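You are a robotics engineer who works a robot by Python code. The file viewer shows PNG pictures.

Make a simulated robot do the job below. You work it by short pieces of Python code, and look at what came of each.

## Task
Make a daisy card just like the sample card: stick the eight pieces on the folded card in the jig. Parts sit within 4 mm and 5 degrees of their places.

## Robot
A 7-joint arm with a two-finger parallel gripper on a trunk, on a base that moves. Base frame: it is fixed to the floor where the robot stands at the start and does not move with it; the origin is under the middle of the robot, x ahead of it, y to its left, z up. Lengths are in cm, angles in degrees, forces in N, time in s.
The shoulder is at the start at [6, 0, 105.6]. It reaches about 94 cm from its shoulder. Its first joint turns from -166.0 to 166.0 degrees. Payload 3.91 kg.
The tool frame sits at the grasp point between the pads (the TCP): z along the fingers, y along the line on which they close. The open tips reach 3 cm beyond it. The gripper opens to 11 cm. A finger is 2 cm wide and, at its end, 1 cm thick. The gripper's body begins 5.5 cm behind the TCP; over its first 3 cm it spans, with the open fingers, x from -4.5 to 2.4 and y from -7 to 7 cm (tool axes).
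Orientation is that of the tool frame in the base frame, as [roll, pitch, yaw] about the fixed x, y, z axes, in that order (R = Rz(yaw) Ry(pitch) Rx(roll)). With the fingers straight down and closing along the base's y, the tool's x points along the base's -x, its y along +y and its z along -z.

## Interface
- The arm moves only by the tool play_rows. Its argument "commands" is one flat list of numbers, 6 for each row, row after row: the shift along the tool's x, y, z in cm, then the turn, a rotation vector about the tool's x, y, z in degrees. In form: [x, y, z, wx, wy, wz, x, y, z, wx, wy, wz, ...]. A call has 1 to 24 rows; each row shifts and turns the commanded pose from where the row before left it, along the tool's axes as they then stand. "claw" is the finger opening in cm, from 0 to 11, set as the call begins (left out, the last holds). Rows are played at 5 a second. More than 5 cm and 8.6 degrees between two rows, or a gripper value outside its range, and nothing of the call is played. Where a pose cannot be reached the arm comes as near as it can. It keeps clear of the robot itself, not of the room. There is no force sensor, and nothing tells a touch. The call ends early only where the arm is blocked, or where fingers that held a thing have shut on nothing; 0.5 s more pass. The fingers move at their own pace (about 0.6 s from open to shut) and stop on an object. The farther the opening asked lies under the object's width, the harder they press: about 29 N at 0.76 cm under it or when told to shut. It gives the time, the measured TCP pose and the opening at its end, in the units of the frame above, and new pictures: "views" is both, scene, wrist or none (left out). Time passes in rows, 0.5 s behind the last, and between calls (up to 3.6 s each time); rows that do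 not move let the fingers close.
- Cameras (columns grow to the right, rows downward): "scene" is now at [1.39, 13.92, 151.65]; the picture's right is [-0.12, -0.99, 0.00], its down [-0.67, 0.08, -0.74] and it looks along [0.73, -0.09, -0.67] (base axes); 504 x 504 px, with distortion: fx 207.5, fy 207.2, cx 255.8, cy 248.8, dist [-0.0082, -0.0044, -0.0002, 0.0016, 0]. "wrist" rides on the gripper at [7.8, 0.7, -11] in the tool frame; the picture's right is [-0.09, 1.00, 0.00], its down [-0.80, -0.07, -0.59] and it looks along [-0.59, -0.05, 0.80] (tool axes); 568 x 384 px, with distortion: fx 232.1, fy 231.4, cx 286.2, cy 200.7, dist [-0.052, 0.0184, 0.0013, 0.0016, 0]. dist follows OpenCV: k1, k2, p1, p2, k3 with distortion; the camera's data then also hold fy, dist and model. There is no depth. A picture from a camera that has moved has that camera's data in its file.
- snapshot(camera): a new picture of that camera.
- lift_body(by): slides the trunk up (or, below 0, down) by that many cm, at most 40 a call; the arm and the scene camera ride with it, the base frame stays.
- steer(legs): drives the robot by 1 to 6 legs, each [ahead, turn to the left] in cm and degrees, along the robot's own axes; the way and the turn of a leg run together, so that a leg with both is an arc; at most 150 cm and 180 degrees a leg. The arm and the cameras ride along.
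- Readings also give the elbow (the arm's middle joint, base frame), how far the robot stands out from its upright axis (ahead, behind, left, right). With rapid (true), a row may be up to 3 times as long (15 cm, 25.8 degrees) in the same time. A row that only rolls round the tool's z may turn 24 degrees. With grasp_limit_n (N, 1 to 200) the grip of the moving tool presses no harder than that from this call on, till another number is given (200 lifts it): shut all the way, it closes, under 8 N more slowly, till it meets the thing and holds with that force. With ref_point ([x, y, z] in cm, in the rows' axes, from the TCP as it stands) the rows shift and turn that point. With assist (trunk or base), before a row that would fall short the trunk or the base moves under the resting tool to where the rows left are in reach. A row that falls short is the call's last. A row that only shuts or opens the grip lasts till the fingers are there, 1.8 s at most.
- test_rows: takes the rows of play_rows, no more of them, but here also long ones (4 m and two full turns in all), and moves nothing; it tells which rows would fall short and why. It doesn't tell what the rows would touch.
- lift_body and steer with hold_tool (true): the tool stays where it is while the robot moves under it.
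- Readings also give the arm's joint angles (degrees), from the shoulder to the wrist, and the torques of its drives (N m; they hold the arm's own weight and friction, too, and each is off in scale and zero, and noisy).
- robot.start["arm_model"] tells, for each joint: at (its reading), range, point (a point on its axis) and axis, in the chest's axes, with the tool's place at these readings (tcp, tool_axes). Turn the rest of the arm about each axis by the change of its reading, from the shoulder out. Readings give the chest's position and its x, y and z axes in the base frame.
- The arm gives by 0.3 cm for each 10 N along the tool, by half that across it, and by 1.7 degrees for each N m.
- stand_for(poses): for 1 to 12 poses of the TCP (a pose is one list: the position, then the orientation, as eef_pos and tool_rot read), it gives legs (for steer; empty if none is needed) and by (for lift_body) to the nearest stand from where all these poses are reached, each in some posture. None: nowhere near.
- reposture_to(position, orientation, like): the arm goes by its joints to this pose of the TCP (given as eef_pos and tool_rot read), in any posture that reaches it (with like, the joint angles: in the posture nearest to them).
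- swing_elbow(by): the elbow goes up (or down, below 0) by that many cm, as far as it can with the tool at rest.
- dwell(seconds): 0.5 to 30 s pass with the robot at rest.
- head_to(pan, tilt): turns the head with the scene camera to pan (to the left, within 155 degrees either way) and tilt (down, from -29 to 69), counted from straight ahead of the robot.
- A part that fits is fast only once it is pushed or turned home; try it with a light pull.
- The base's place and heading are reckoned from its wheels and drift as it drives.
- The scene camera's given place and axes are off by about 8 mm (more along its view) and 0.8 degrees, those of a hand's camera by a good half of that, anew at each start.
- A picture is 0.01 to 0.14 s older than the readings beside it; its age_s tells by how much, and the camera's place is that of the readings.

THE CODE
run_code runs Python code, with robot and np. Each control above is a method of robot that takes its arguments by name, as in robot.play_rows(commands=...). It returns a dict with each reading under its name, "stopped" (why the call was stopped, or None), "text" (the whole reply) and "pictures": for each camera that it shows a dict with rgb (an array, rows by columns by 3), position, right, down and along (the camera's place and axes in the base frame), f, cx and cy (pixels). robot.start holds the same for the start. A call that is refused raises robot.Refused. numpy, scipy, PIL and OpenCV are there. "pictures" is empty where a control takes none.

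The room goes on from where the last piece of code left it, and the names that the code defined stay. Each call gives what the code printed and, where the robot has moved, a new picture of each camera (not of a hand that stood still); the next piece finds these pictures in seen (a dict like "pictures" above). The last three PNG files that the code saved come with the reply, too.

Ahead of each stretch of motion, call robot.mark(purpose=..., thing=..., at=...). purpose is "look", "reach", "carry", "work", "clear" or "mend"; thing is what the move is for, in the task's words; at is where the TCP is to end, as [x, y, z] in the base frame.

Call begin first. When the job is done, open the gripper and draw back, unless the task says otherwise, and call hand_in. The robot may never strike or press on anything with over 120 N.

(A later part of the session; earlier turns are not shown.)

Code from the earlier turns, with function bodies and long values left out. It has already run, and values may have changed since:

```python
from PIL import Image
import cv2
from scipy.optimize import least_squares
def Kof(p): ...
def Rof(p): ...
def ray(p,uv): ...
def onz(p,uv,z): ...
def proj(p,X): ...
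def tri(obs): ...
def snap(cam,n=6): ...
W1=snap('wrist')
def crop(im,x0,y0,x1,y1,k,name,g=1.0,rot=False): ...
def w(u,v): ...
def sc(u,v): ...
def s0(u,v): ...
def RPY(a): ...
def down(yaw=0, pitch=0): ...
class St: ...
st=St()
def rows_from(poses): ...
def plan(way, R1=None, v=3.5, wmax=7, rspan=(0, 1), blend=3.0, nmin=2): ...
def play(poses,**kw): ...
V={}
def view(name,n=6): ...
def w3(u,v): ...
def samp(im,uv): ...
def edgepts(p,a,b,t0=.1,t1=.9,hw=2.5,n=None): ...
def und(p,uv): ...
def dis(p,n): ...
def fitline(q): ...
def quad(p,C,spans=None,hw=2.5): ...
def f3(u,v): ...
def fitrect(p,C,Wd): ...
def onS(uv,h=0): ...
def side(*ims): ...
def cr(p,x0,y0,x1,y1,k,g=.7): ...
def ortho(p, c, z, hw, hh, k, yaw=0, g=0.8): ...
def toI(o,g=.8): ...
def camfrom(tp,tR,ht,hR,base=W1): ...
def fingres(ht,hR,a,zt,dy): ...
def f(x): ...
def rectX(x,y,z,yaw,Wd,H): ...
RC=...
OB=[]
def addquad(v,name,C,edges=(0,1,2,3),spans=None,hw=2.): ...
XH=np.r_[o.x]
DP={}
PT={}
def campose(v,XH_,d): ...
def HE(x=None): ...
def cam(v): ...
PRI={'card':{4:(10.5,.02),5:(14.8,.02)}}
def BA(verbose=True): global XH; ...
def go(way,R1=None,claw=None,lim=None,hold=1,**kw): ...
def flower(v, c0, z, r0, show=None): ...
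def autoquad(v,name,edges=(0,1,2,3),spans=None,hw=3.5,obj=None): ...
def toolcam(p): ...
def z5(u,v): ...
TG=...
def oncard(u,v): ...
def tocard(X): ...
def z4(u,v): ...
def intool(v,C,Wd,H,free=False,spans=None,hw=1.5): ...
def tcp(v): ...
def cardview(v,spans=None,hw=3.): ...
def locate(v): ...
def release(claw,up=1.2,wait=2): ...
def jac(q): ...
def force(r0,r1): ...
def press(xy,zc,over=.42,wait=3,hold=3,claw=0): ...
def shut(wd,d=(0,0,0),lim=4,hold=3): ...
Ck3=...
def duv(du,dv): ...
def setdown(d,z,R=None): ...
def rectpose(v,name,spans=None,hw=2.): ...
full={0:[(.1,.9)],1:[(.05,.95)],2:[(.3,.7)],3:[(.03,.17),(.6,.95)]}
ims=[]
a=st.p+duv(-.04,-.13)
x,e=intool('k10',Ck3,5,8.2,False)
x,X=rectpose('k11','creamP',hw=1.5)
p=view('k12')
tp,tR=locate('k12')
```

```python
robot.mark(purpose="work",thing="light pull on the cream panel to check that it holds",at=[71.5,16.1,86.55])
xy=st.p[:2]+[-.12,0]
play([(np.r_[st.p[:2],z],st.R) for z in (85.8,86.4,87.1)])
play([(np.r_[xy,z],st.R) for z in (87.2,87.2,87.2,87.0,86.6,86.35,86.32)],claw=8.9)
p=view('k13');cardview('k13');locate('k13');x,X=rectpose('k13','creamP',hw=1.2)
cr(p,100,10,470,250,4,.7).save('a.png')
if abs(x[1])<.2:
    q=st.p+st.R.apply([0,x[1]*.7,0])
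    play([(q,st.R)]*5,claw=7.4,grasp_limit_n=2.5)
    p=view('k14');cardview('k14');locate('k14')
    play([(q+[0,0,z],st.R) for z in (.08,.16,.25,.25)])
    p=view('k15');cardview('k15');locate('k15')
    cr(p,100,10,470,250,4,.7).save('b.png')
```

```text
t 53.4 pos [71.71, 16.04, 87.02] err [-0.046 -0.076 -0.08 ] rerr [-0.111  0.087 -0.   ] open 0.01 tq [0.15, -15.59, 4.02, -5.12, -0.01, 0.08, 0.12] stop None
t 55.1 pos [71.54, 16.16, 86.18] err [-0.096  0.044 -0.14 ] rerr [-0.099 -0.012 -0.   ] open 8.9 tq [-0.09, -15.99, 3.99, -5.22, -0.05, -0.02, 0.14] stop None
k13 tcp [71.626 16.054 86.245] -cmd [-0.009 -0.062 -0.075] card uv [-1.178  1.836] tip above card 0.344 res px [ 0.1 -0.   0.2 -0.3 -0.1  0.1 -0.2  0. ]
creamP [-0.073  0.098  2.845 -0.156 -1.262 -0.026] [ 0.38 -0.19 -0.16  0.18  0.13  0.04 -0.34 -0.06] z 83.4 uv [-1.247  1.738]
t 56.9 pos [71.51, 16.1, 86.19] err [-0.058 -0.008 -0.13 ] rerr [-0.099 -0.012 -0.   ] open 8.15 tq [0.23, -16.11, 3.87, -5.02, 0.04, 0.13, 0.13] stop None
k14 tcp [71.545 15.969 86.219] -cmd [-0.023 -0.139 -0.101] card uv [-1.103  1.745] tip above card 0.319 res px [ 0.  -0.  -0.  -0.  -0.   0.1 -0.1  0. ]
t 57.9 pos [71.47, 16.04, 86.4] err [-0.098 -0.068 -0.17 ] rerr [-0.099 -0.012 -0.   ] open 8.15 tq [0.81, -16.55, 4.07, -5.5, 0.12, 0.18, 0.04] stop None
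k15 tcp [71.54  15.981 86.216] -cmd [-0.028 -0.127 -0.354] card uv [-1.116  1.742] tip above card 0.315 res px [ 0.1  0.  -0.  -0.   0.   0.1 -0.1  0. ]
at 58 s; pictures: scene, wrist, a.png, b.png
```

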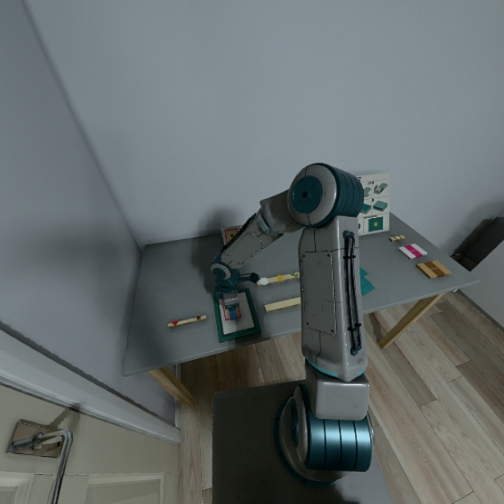

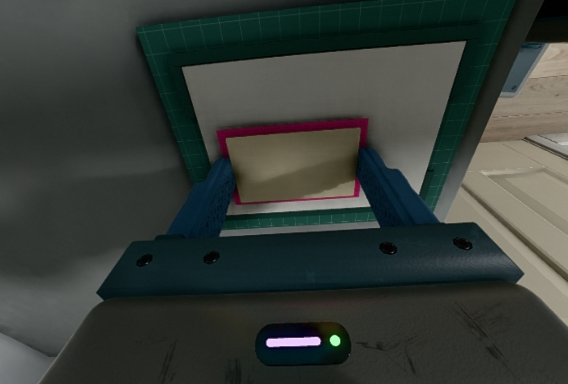

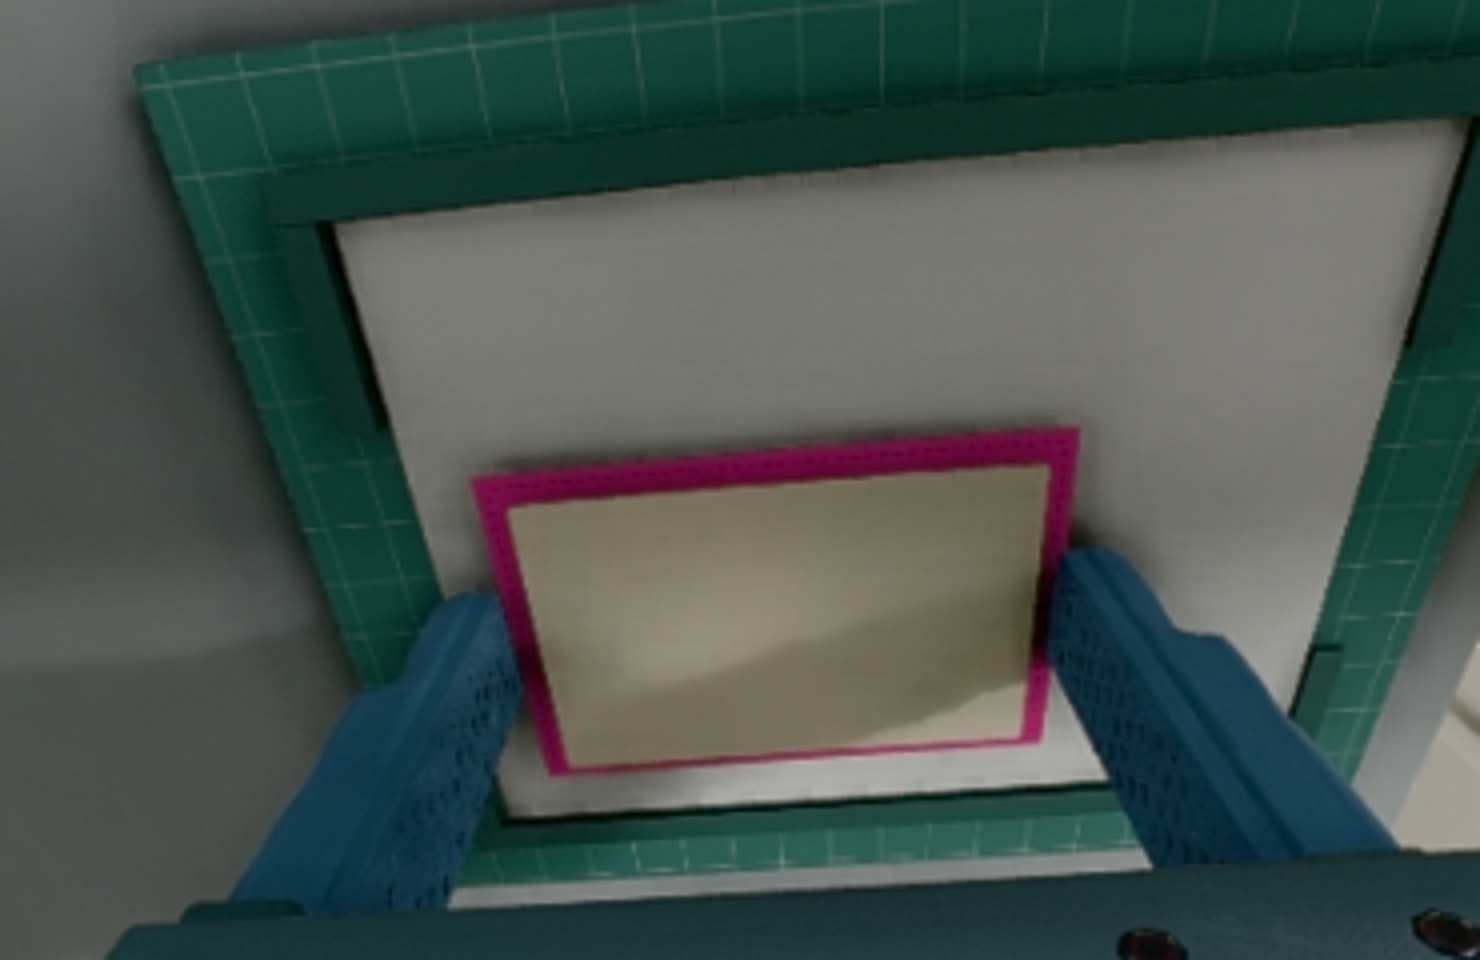

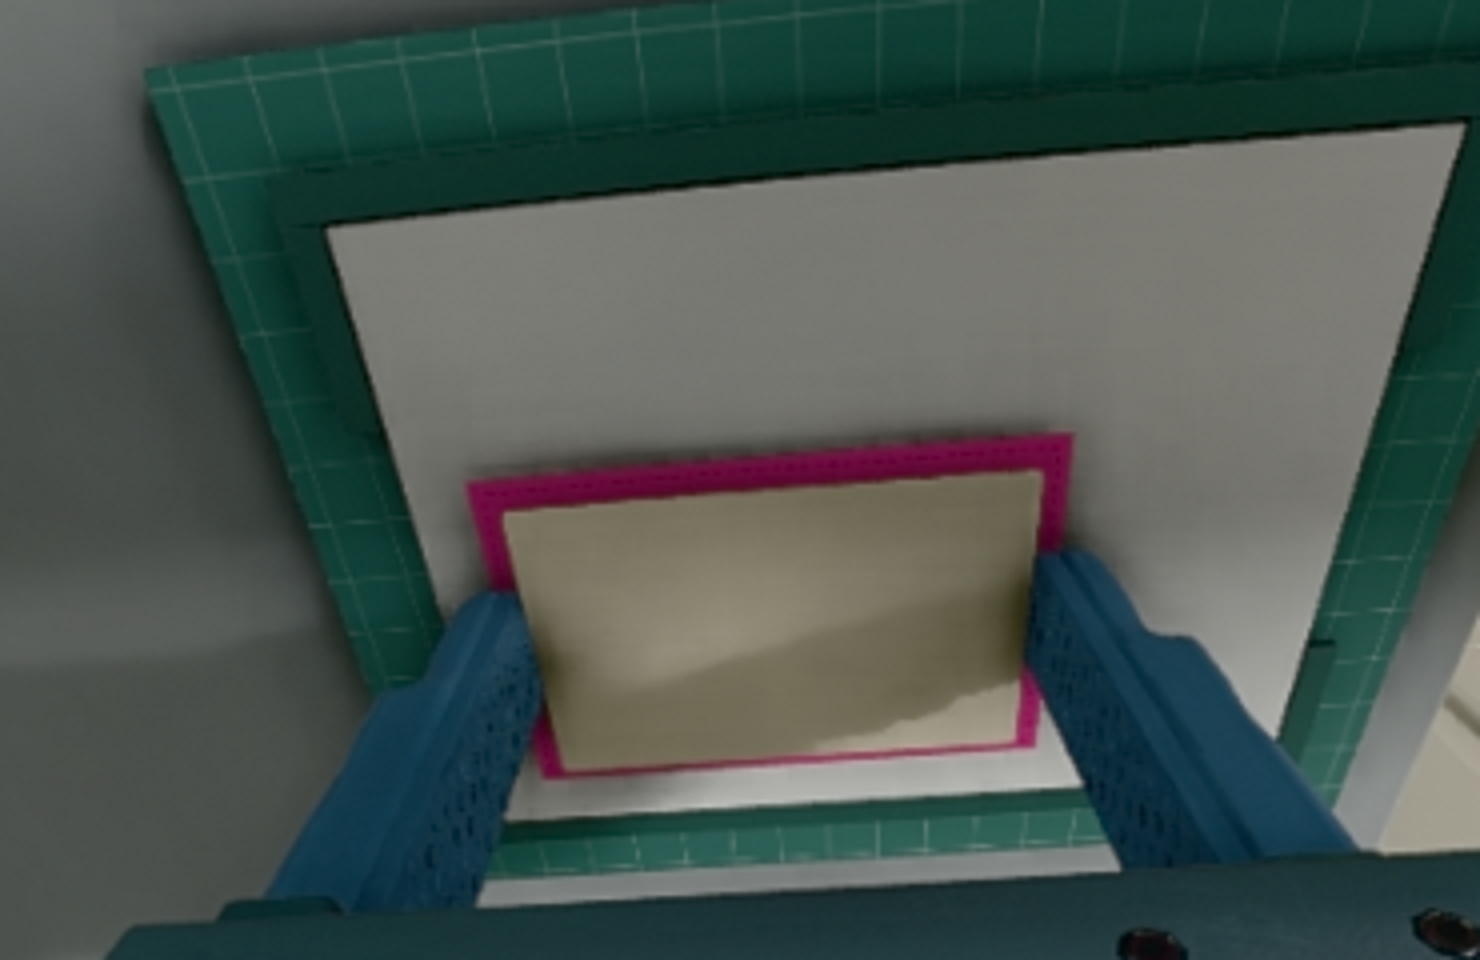

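```python
robot.mark(purpose="clear",thing="cream panel (piece 2)",at=list(st.p+[0,0,1.5]))
play([(st.p+[0,0,z],st.R) for z in (-.14,-.27)])
play([(st.p.copy(),st.R)]*2+[(st.p+[0,0,z],st.R) for z in (.4,1.3)],claw=8.9,grasp_limit_n=30)
stemC=(PT['stemT']+PT['stemB'])[:2]/2+duv(-.015,.012)[:2]
c=stemC+[.14,.04]
robot.mark(purpose="reach",thing="green stem with leaves (piece 3)",at=[*c,86.3])
go([[*st.p[:2],89.3],[*c,89.3],[*c,87.3]],down(96.8),claw=4.8,v=3.5,blend=2)
p=view('s1');cr(p,100,10,470,250,4,.8).save('a.png')
def toolortho(v,z,h=3,k=120,c=(0,0)):
    # picture in tool axes at depth z: right = tool x (card u), up = tool -y (card v)
    cc=toolcam(V[v]);g=(np.arange(int(2*h*k))+.5)/k-h;gx,gy=np.meshgrid(g+c[0],g+c[1])
    return np.clip(samp(cc['avg'],proj(cc,np.c_[gx.ravel(),gy.ravel(),np.full(gx.size,z)]).reshape(*gx.shape,2)),0,255)
def grid(o,k=120,g=.7):
    I=np.array(toI(o,g));n=I.shape[0]//2;m=I.shape[1]//2
    for i in range(-12,13):
        col=(255,0,0) if i==0 else (0,200,255)
        cv2.line(I,(m+i*k,0),(m+i*k,2*n),col,1);cv2.line(I,(0,n+i*k),(2*m,n+i*k),col,1)
    return Image.fromarray(I)
tp,tR=tcp('s1');print(tp);grid(toolortho('s1',tp[2]-83.43)).save('b.png')
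```

```text
t 58.5 pos [71.5, 16.04, 86.1] err [-0.068 -0.068 -0.2  ] rerr [-0.111  0.087 -0.   ] open 8.15 tq [0.35, -15.86, 3.97, -5.38, 0.02, 0.12, 0.11] stop None
t 60.0 pos [71.51, 16.1, 87.58] err [-0.058 -0.008 -0.02 ] rerr [-0.099 -0.012 -0.   ] open 8.93 tq [0.15, -15.33, 3.96, -5.58, 0.09, -0.01, 0.07] stop None
t 63.2 pos [83.57, -11.23, 87.36] err [-0.114  0.045  0.06 ] rerr [-0.111  0.087 -0.   ] open 4.8 tq [-0.04, -18.98, 4.64, -6.33, -0.06, 0.03, 0.15] stop None
[ 83.583 -11.228  87.22 ]
at 63 s; pictures: scene, wrist, a.png, b.png
```

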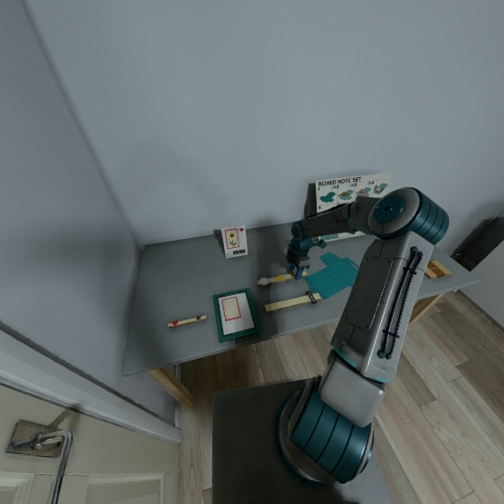

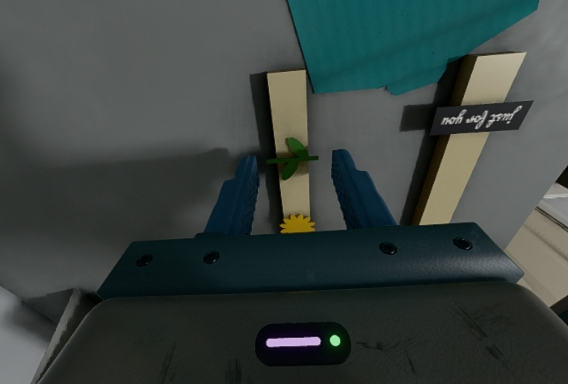

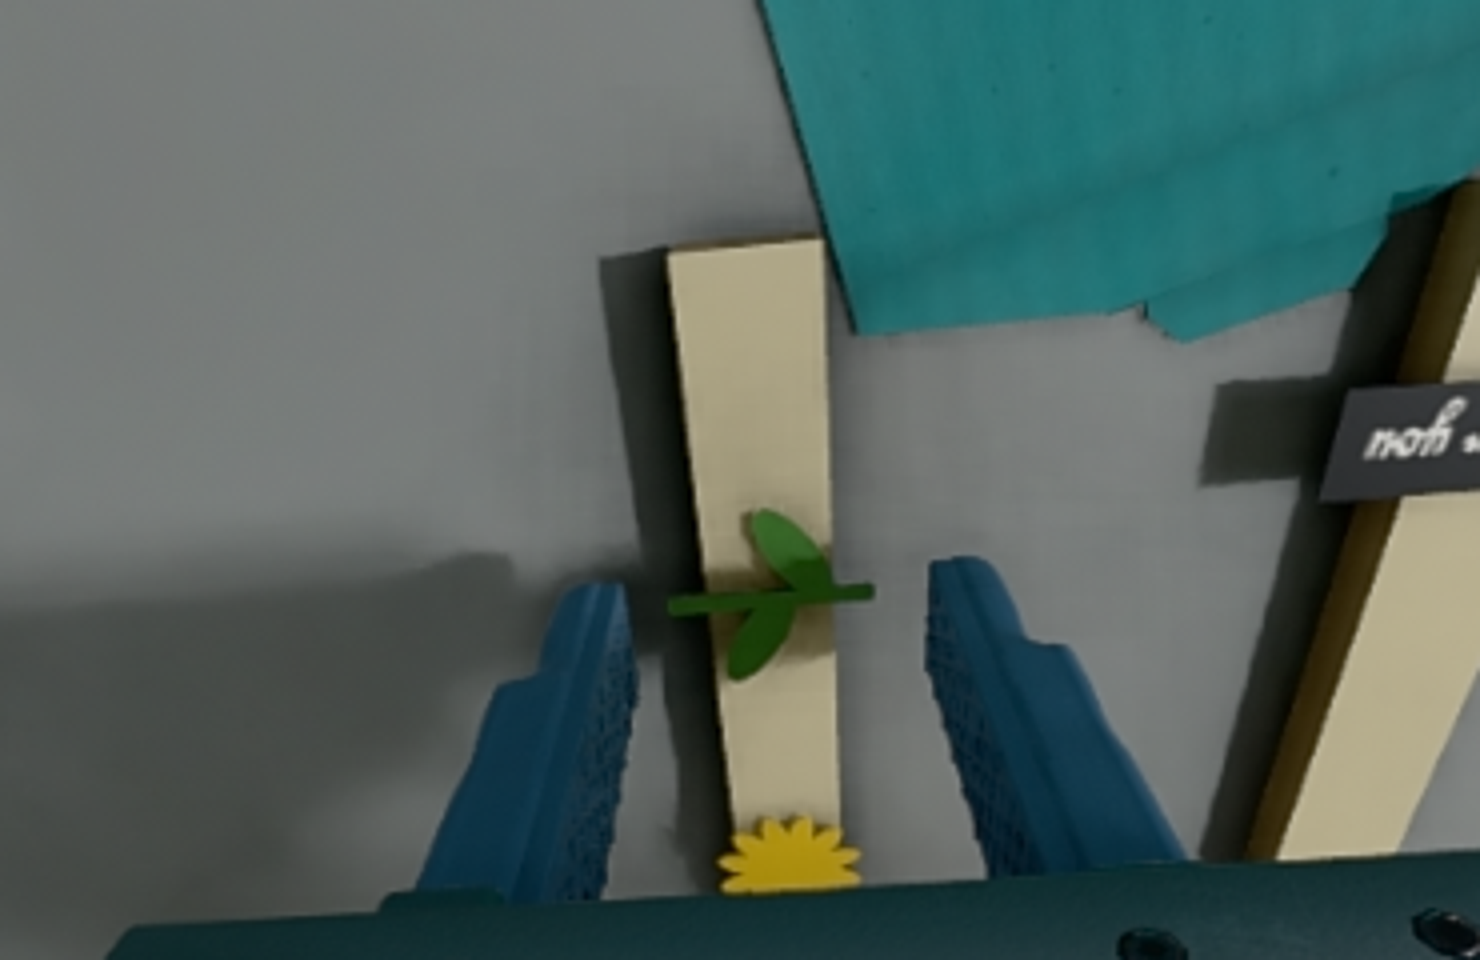

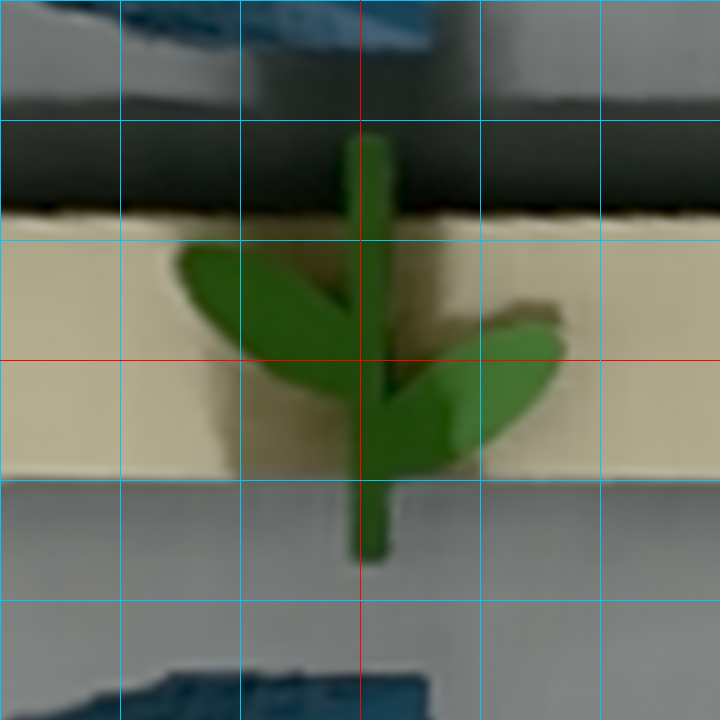

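```python
lsp={1:[(.05,.95)],3:[(.05,.95)]}
autoquad('s1','label',spans=lsp,hw=2.5);tp,tR=locate('s1')
go([st.p+st.R.apply([.05,-.08,tp[2]-83.43-2.83])],v=.6)
p=view('s2');autoquad('s2','label',spans=lsp,hw=2.5);tp,tR=locate('s2');print(tp[2]-83.43)
grid(toolortho('s2',tp[2]-83.43)).save('b.png')
```

```text
s1 tcp [ 83.437 -11.252  87.244] -cmd [-0.247  0.023 -0.056] card uv [27.332 10.338] tip above card 1.343 res px [-0.1  0.1  0.1  0.  -0.   0.1  0.1  0. ]
t 64.0 pos [83.64, -11.28, 86.23] err [-0.13   0.035 -0.086] rerr [-0.111  0.087  0.1  ] open 4.8 tq [-0.21, -19.54, 4.87, -5.84, -0.06, -0.01, 0.15] stop None
s2 tcp [ 83.533 -11.285  86.256] -cmd [-0.236  0.03  -0.06 ] card uv [27.377 10.43 ] tip above card 0.355 res px [-0.1  0.1  0.2 -0.   0.   0.   0.1  0.1]
2.82589681398197
at 64 s; pictures: scene, wrist, b.png
```

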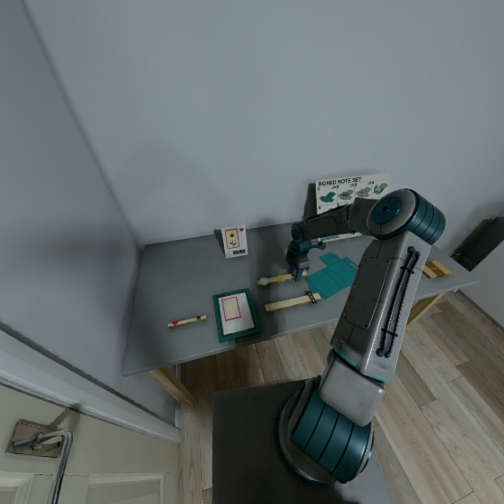

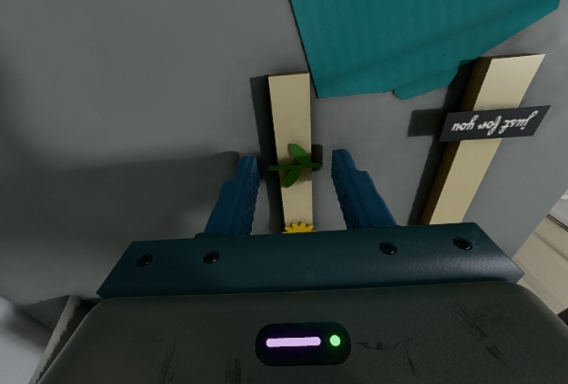

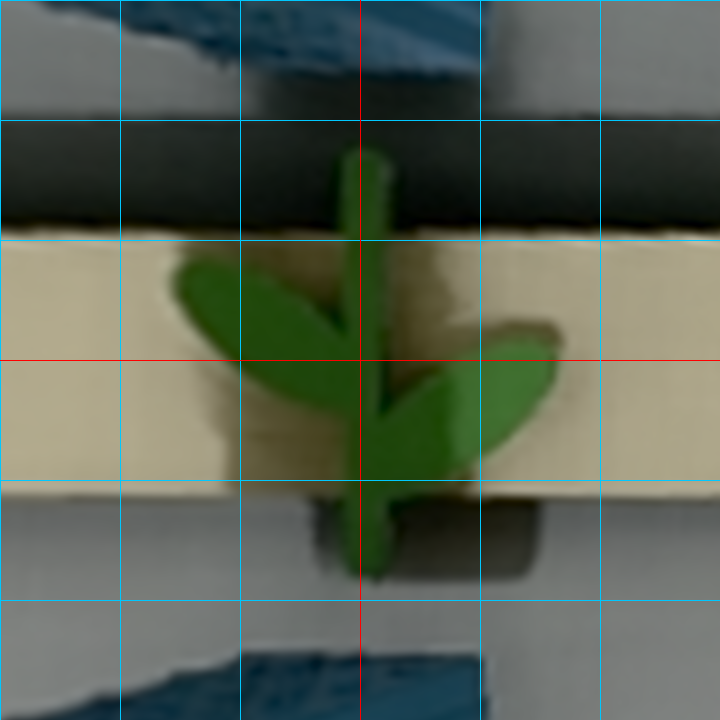

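```python
r=shut(3.6,hold=4)
p=view('s3');I1=grid(toolortho('s3',2.83))
assert 3.3<r['opening']<3.7
TG['stem']=(-1.21,-.30)
OFF=np.array([.1,.1])
t=oncard(-1.22-.04,-.38)+OFF
robot.mark(purpose="carry",thing="green stem with leaves (piece 3)",at=[*t,86.45])
go([[*st.p[:2],89.3],[*t,89.3],[*t,86.9]],down(96.8),v=3.3,blend=2)
sp2={0:[(.1,.9)],1:[(.05,.95)],2:[(.05,.7)],3:[(.75,.95)]}
p=view('s4');cardview('s4',sp2);tp,tR=locate('s4')
side(I1,grid(toolortho('s4',2.83))).save('b.png');cr(p,100,10,470,250,4,.7).save('a.png')
```

```text
t 65.9 pos [83.74, -11.3, 86.33] err [-0.03   0.015  0.014] rerr [-0.123  0.187  0.1  ] open 3.51 tq [0.56, -19.31, 5.17, -6.16, 0.06, 0.09, 0.08] stop None
t 69.5 pos [69.51, 15.99, 86.85] err [-0.006  0.016 -0.05 ] rerr [-0.111  0.087 -0.   ] open 3.51 tq [0.18, -15.43, 3.87, -5.5, 0.06, 0.18, 0.08] stop None
s4 tcp [69.485 15.873 86.936] -cmd [-0.031 -0.101  0.036] card uv [-1.251 -0.312] tip above card 1.035 res px [-0.  -0.1  0.1 -0.  -0.2  0.1  0.5 -0.3]
at 70 s; pictures: scene, wrist, b.png, a.png
```

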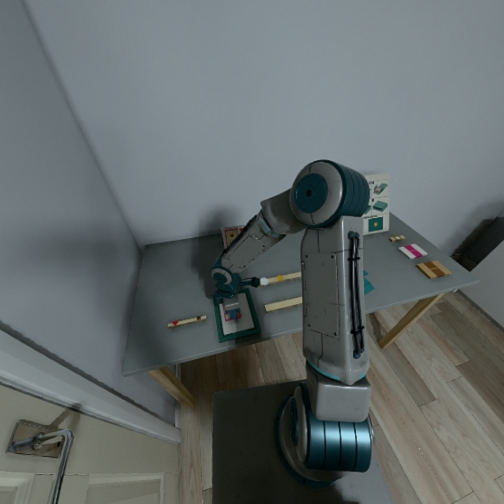

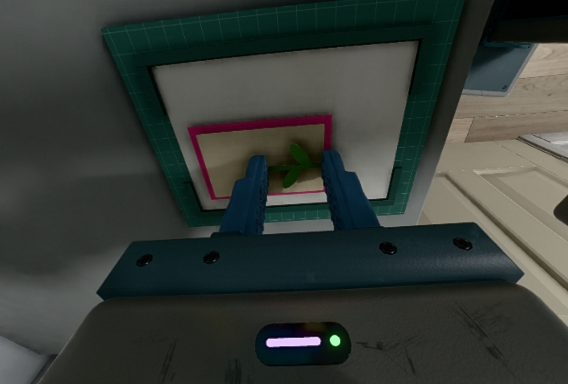

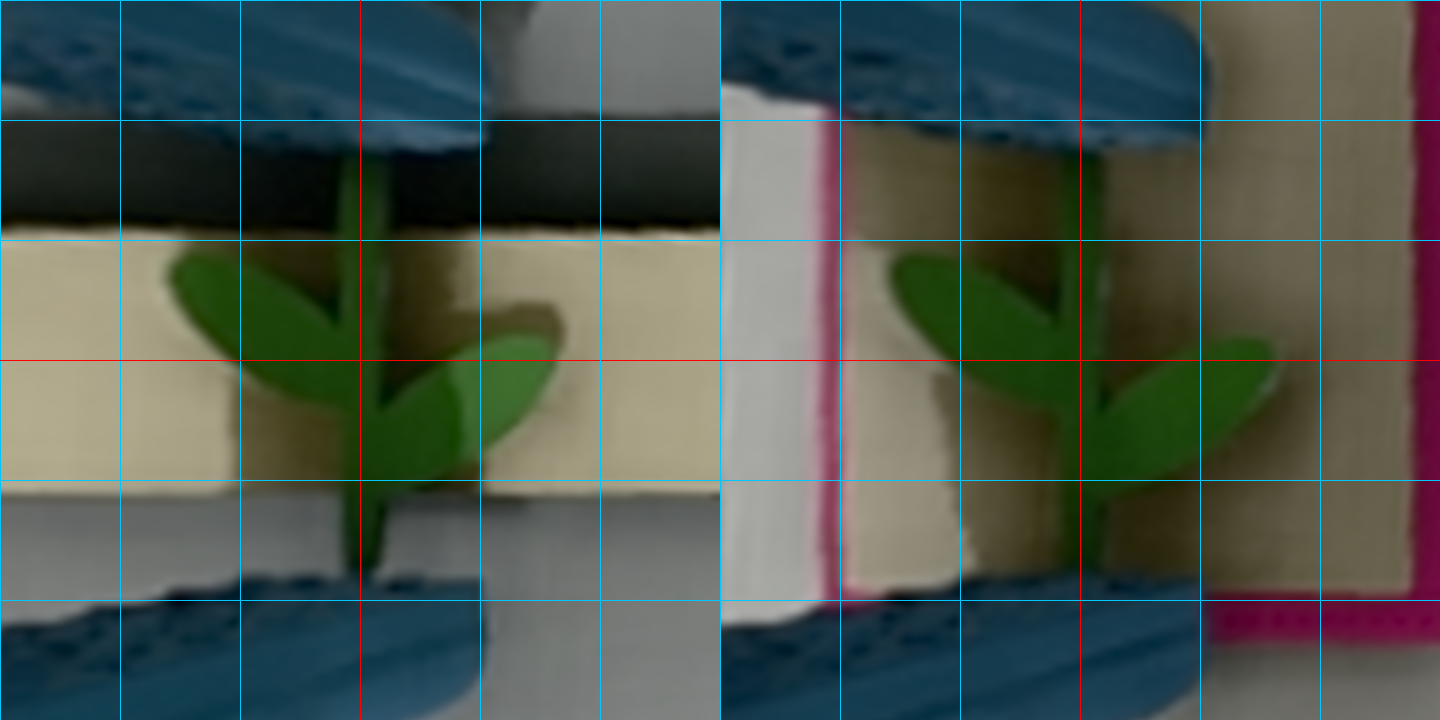

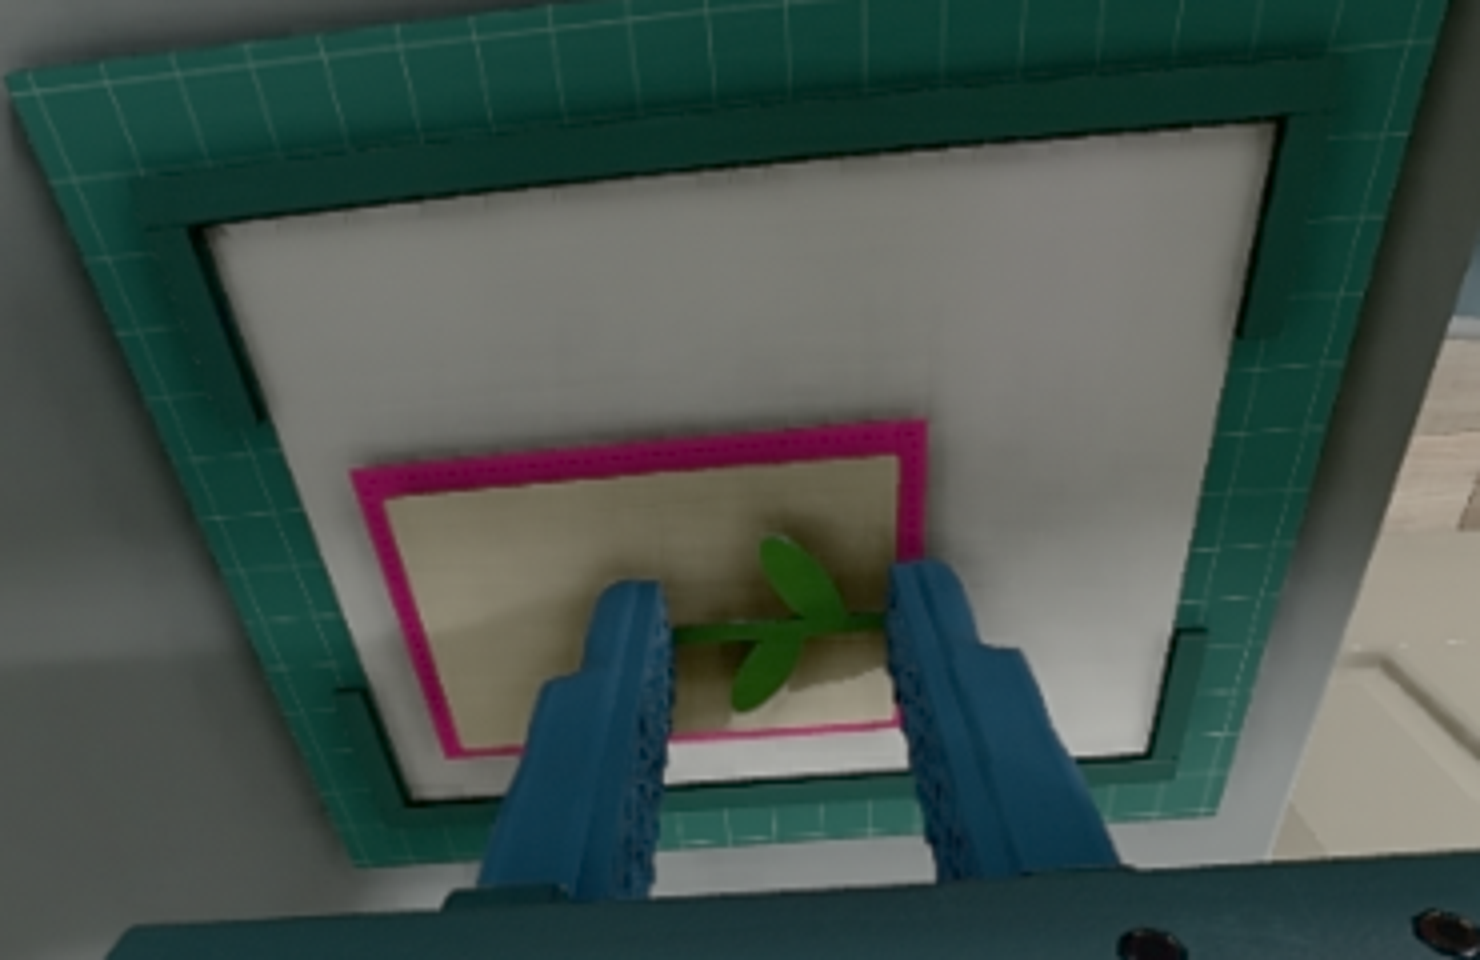

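```python
setdown(duv(0,-.05),st.p[2]-.47)
p=view('s5');cardview('s5',sp2);tp,tR=locate('s5')
def cardortho(v,c,z,h=3,k=120): return ortho(cam(v),oncard(*c),z,h,h,k,RC['card'][3])
if np.linalg.norm(tocard(tp)-[-1.24,-.36])<.13 and tp[2]<86.53:
    robot.mark(purpose="clear",thing="green stem with leaves (piece 3)",at=list(st.p+[0,0,1]))
    release(4.3,up=1.0)
    p=view('s6');cardview('s6',sp2);tp,tR=locate('s6')
    grid(cardortho('s6',TG['stem'],83.61)).save('b.png')
```

```text
t 70.6 pos [69.33, 15.8, 86.32] err [-0.136 -0.168 -0.11 ] rerr [-0.099 -0.012  0.1  ] open 3.51 tq [0.14, -15.06, 3.61, -4.84, 0.13, 0.04, 0.11] stop None
s5 tcp [69.411 15.822 86.46 ] -cmd [-0.055 -0.146  0.03 ] card uv [-1.209 -0.391] tip above card 0.559 res px [-0.   0.   0.  -0.1 -0.1  0.1  0.  -0.2]
t 72.1 pos [69.37, 15.94, 87.45] err [-0.096 -0.028  0.02 ] rerr [-0.099 -0.012  0.1  ] open 4.36 tq [0.5, -14.59, 3.82, -5.33, 0.14, 0.17, 0.1] stop None
s6 tcp [69.409 15.828 87.456] -cmd [-0.057 -0.14   0.026] card uv [-1.215 -0.392] tip above card 1.555 res px [ 0.1  0.1 -0.2  0.  -0.1  0.2  0.2 -1.1]
at 72 s; pictures: scene, wrist, b.png
```

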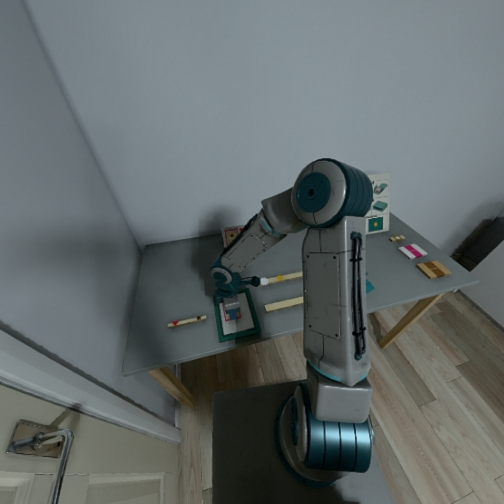

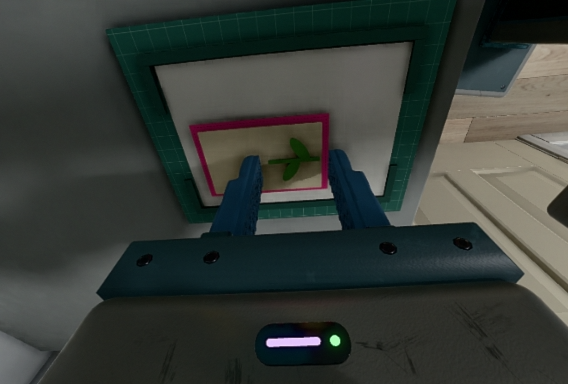

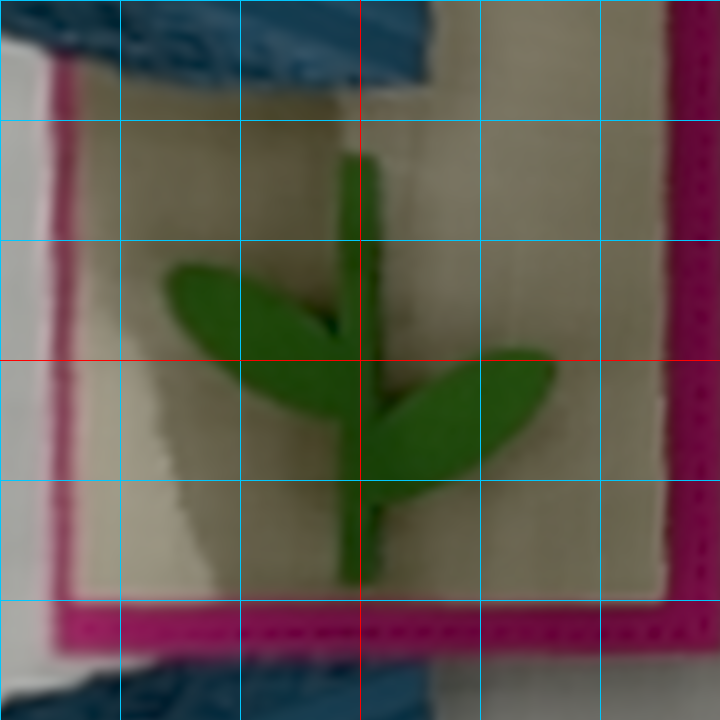

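```python
def cardfree(v):
    # card pose in the tool frame, free to tilt: depth of the card under the TCP, and its tilts
    obs=[o for o in OB if o[0]==v and o[1]=='card'];N=[np.c_[und(W1,o[3]),np.ones(2)] for o in obs];ht,hR=HE();X=rectX(*RC['card'])
    def f(d):
        c=camfrom(*campose(v,XH,d),ht,hR);Rm=np.array([c['right'],c['down'],c['along']]);e=[]
        for (_,k,i,q),n in zip(obs,N):
            l=Rm@np.cross(X[i]-c['position'],X[(i+1)%4]-c['position']);e.append(n@l/np.linalg.norm(l[:2])*232)
        return np.r_[np.concatenate(e)/.15,d/[1,1,1,3,3,3]]
    o=least_squares(f,np.zeros(6),loss='soft_l1');tp,tR=campose(v,XH,o.x)
    print(v,'free: tip above card',round(tp[2]-3-RC['card'][2],3),'uv',tocard(tp),'tilt/yaw',o.x[3:],'res',(o.fun[:-6]*.15).round(1),'read z',campose(v,XH,np.zeros(6))[0][2].round(2))
def pulltest(tag,wd,ztop,sp,dxy=(0,0),lim=2.5,dz=0):
    zc=ztop+3.04;xy=st.p[:2]+dxy
    play([(np.r_[st.p[:2],z],st.R) for z in (zc-.6,zc,zc+.5)])
    play([(np.r_[xy,z],st.R) for z in (zc+.55,zc+.55,zc+.4,zc+.05,zc-.12+dz,zc-.14+dz)],claw=wd+.8)
    view(tag+'a');cardview(tag+'a',sp);tp,tR=locate(tag+'a');return tp
def pull2(tag,wd,d,sp,lim=2.5):
    q=st.p+d
    play([(q,st.R)]*4,claw=max(wd-.8,0),grasp_limit_n=lim)
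    view(tag+'b');cardview(tag+'b',sp);locate(tag+'b');cardfree(tag+'b')
    play([(q+[0,0,z],st.R) for z in (.08,.17,.26,.26)])
    view(tag+'c');cardview(tag+'c',sp,hw=3.5);cardfree(tag+'c')
    cr(V[tag+'b'],100,10,470,250,4,.7).save('a.png');cr(V[tag+'c'],100,10,470,250,4,.7).save('b.png')
robot.mark(purpose="work",thing="press the stem home and check it with a light pull",at=[*st.p[:2],86.64])
press(st.p[:2]+duv(0,-.15)[:2],86.64,over=1.25,wait=2,hold=13)
sp2={0:[(.1,.9)],1:[(.05,.95)],2:[(.05,.9)],3:[(.05,.2),(.9,.98)]}
sp2={0:[(.1,.9)],1:[(.05,.95)],2:[(.05,.9)],3:[(.02,.1),(.4,.6),(.92,.98)]}
tp=pulltest('s7',3.6,83.61,sp2,duv(0,.15)[:2])
d=np.array([-1.21,-.38])-tocard(tp)
pull2('s7',3.6,duv(0,d[1]*.8)+[0,0,np.clip(86.49-tp[2],-.12,.05)],sp2)
```

```text
t 76.5 pos [69.18, 15.91, 86.52] err [-0.137 -0.04   1.13 ] rerr [-0.187 -0.123  0.1  ] open 0.0 tq [0.18, -6.04, 0.05, -1.66, -0.24, -0.79, 0.11] stop None
force [  2.246   1.141 -28.417]
t 77.6 pos [69.21, 15.81, 87.1] err [-0.107 -0.14  -0.05 ] rerr [-0.111  0.087  0.1  ] open 0.0 tq [1.18, -14.78, 3.95, -5.12, 0.14, 0.21, 0.06] stop None
t 78.9 pos [69.29, 15.88, 86.41] err [-0.176 -0.088 -0.1  ] rerr [-0.111  0.087  0.1  ] open 4.38 tq [0.13, -15.24, 3.61, -4.76, -0.02, 0.05, 0.14] stop None
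s7a tcp [69.438 15.775 86.514] -cmd [-0.028 -0.192  0.004] card uv [-1.16  -0.369] tip above card 0.613 res px [ 0.   0.2 -0.2 -0.  -0.   0.3  0.3 -1.9  0.2  0.3 -3.2 -0.2]
t 80.5 pos [69.32, 16.11, 86.4] err [-0.138  0.143 -0.086] rerr [-0.111  0.087  0.1  ] open 3.57 tq [0.27, -15.31, 3.56, -4.94, 0.03, 0.11, 0.12] stop None
s7b tcp [69.41  15.902 86.499] -cmd [-0.048 -0.064  0.013] card uv [-1.289 -0.383] tip above card 0.598 res px [-0.   0.1 -0.1  0.  -0.1  0.2 -0.2 -0.2  0.1 -0.   0.1  0. ]
s7b free: tip above card 0.6 uv [-1.285 -0.39 ] tilt/yaw [ 0.042 -0.075  0.14 ] res [ 0.   0.   0.  -0.1 -0.1  0.2 -0.  -0.1  0.1  0.  -0.  -0.1] read z 86.45
t 81.6 pos [69.34, 15.92, 86.73] err [-0.118 -0.047 -0.016] rerr [-0.111  0.087  0.1  ] open 3.57 tq [0.26, -15.54, 3.68, -4.77, 0.08, 0.17, 0.11] stop None
s7c free: tip above card 0.59 uv [-1.293 -0.39 ] tilt/yaw [-0.135 -0.045  0.118] res [ 0.1 -0.  -0.  -0.  -0.   0.1  0.  -0.1  0.1  0.  -0.1  0. ] read z 86.75
at 82 s; pictures: scene, wrist, a.png, b.png
```

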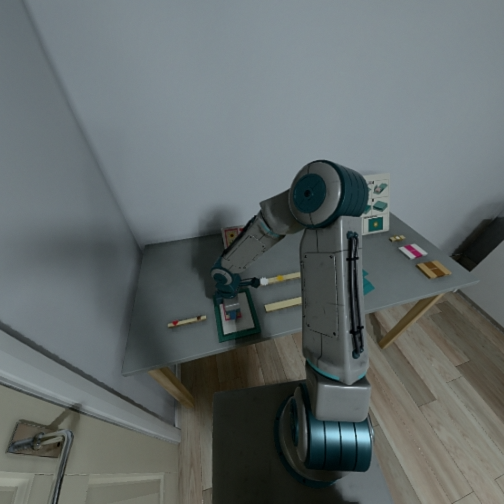

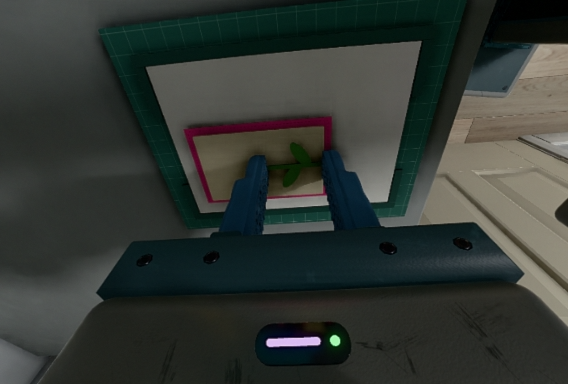

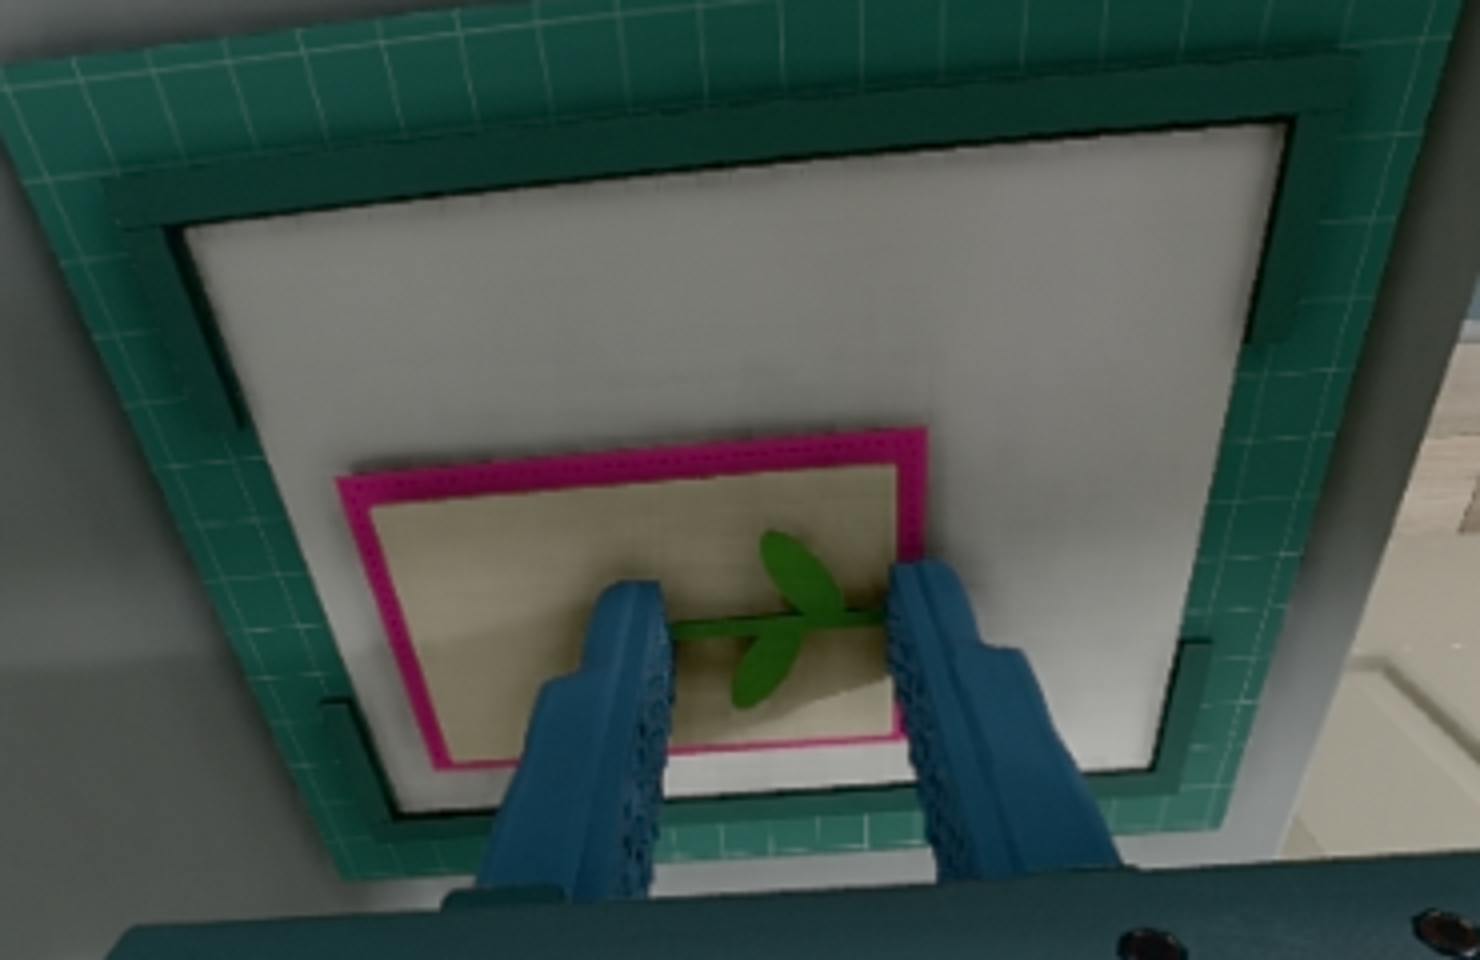

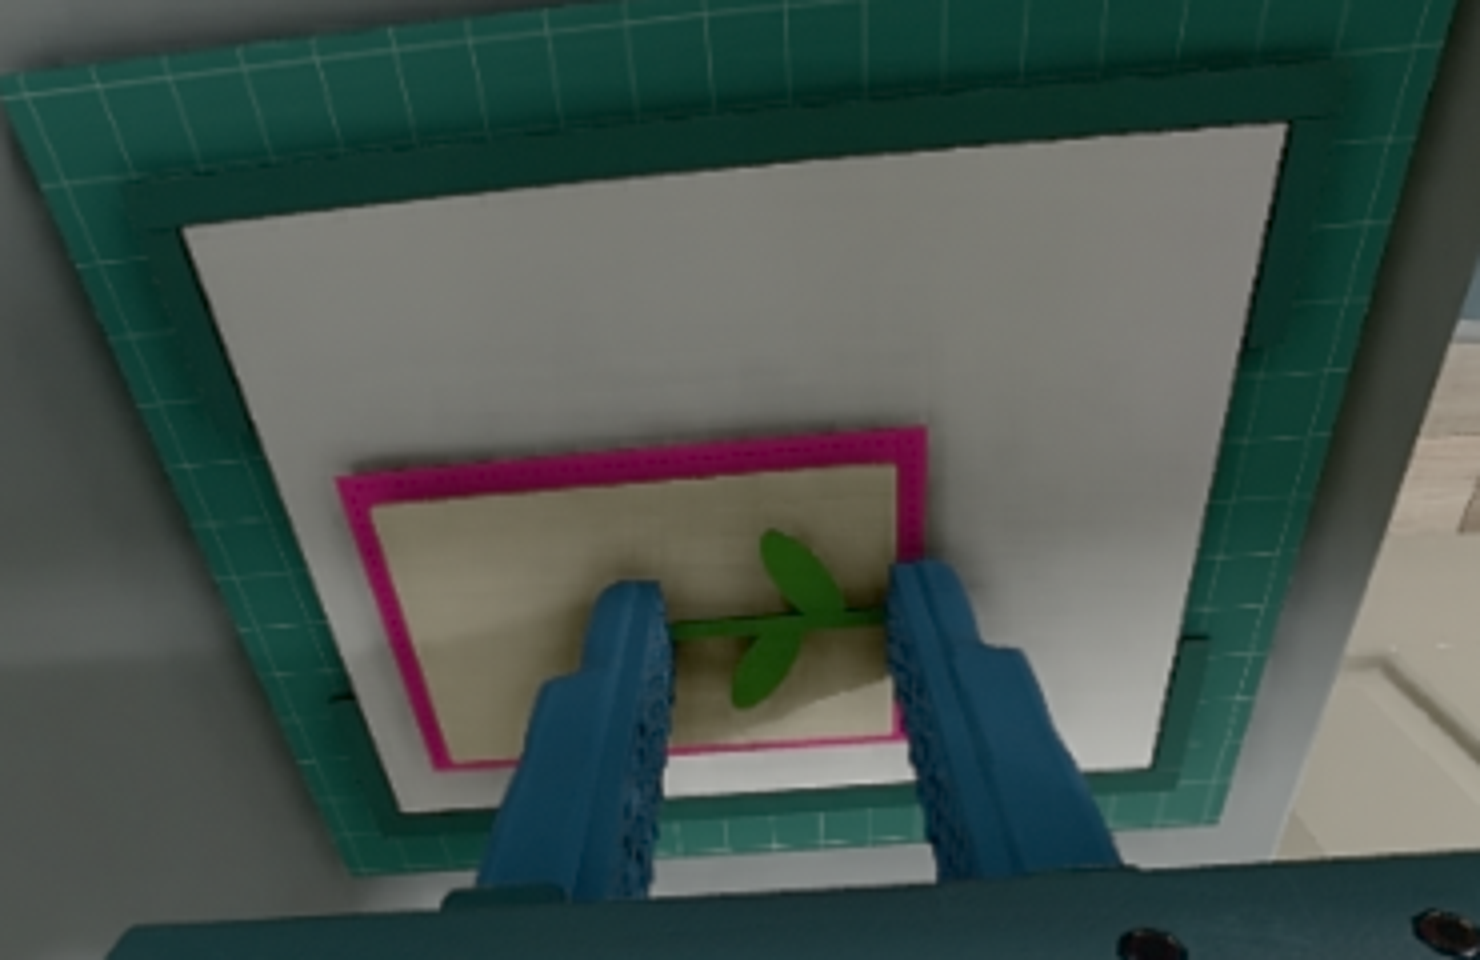

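```python
def letgo(name,claw):
    robot.mark(purpose="clear",thing=name,at=list(st.p+[0,0,1.]))
    play([(st.p+[0,0,z],st.R) for z in (-.14,-.27)])
    play([(st.p.copy(),st.R)]*2+[(st.p+[0,0,z],st.R) for z in (.4,1.2)],claw=claw,grasp_limit_n=30)
letgo("green stem with leaves (piece 3)",4.4)
c=np.array(RC['label'][:2])+[.13,.05]
robot.mark(purpose="reach",thing="'just for you' label (piece 4)",at=[*c,86.3])
go([[*st.p[:2],89.3],[*c,89.3],[*c,87.2]],down(96.8),claw=6.9,v=3.5,blend=2)
p=view('l1');PRI['label']={}
Ll,Lw=5.78,1.8
x,e=intool('l1',proj(cam('l1'),rectX(*RC['label'])),Lw,Ll,False,hw=3);print(x,e)
autoquad('l1','label',spans=lsp,hw=2.5);tp,tR=locate('l1')
cr(p,100,10,470,250,4,.8).save('a.png')
```

```text
t 82.4 pos [69.18, 15.96, 86.44] err [-0.278 -0.007 -0.036] rerr [-0.111  0.087  0.1  ] open 3.57 tq [-0.3, -15.48, 3.61, -4.51, -0.01, 0.07, 0.19] stop None
t 83.9 pos [69.23, 16.14, 87.68] err [-0.228  0.173  0.004] rerr [-0.21   0.075  0.1  ] open 4.37 tq [-0.09, -14.51, 3.41, -5.47, 0.1, 0.2, 0.11] stop None
t 87.2 pos [71.8, -14.53, 87.15] err [-0.243  0.129 -0.05 ] rerr [-0.111  0.087  0.1  ] open 6.86 tq [0.33, -16.09, 4.08, -5.05, -0.05, -0.02, 0.18] stop None
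[ 0.237 -0.11   3.636 -0.     0.    -0.21 ] [ 0.09  0.05 -0.09 -0.16  0.46  0.1  -0.48  0.02]
l1 tcp [ 71.788 -14.491  87.1  ] -cmd [-0.255  0.169 -0.1  ] card uv [29.172 -1.612] tip above card 1.199 res px [ 0.1  0.1  0.1  0.   0.4 -0.1  0.1 -0.1]
at 87 s; pictures: scene, wrist, a.png
```

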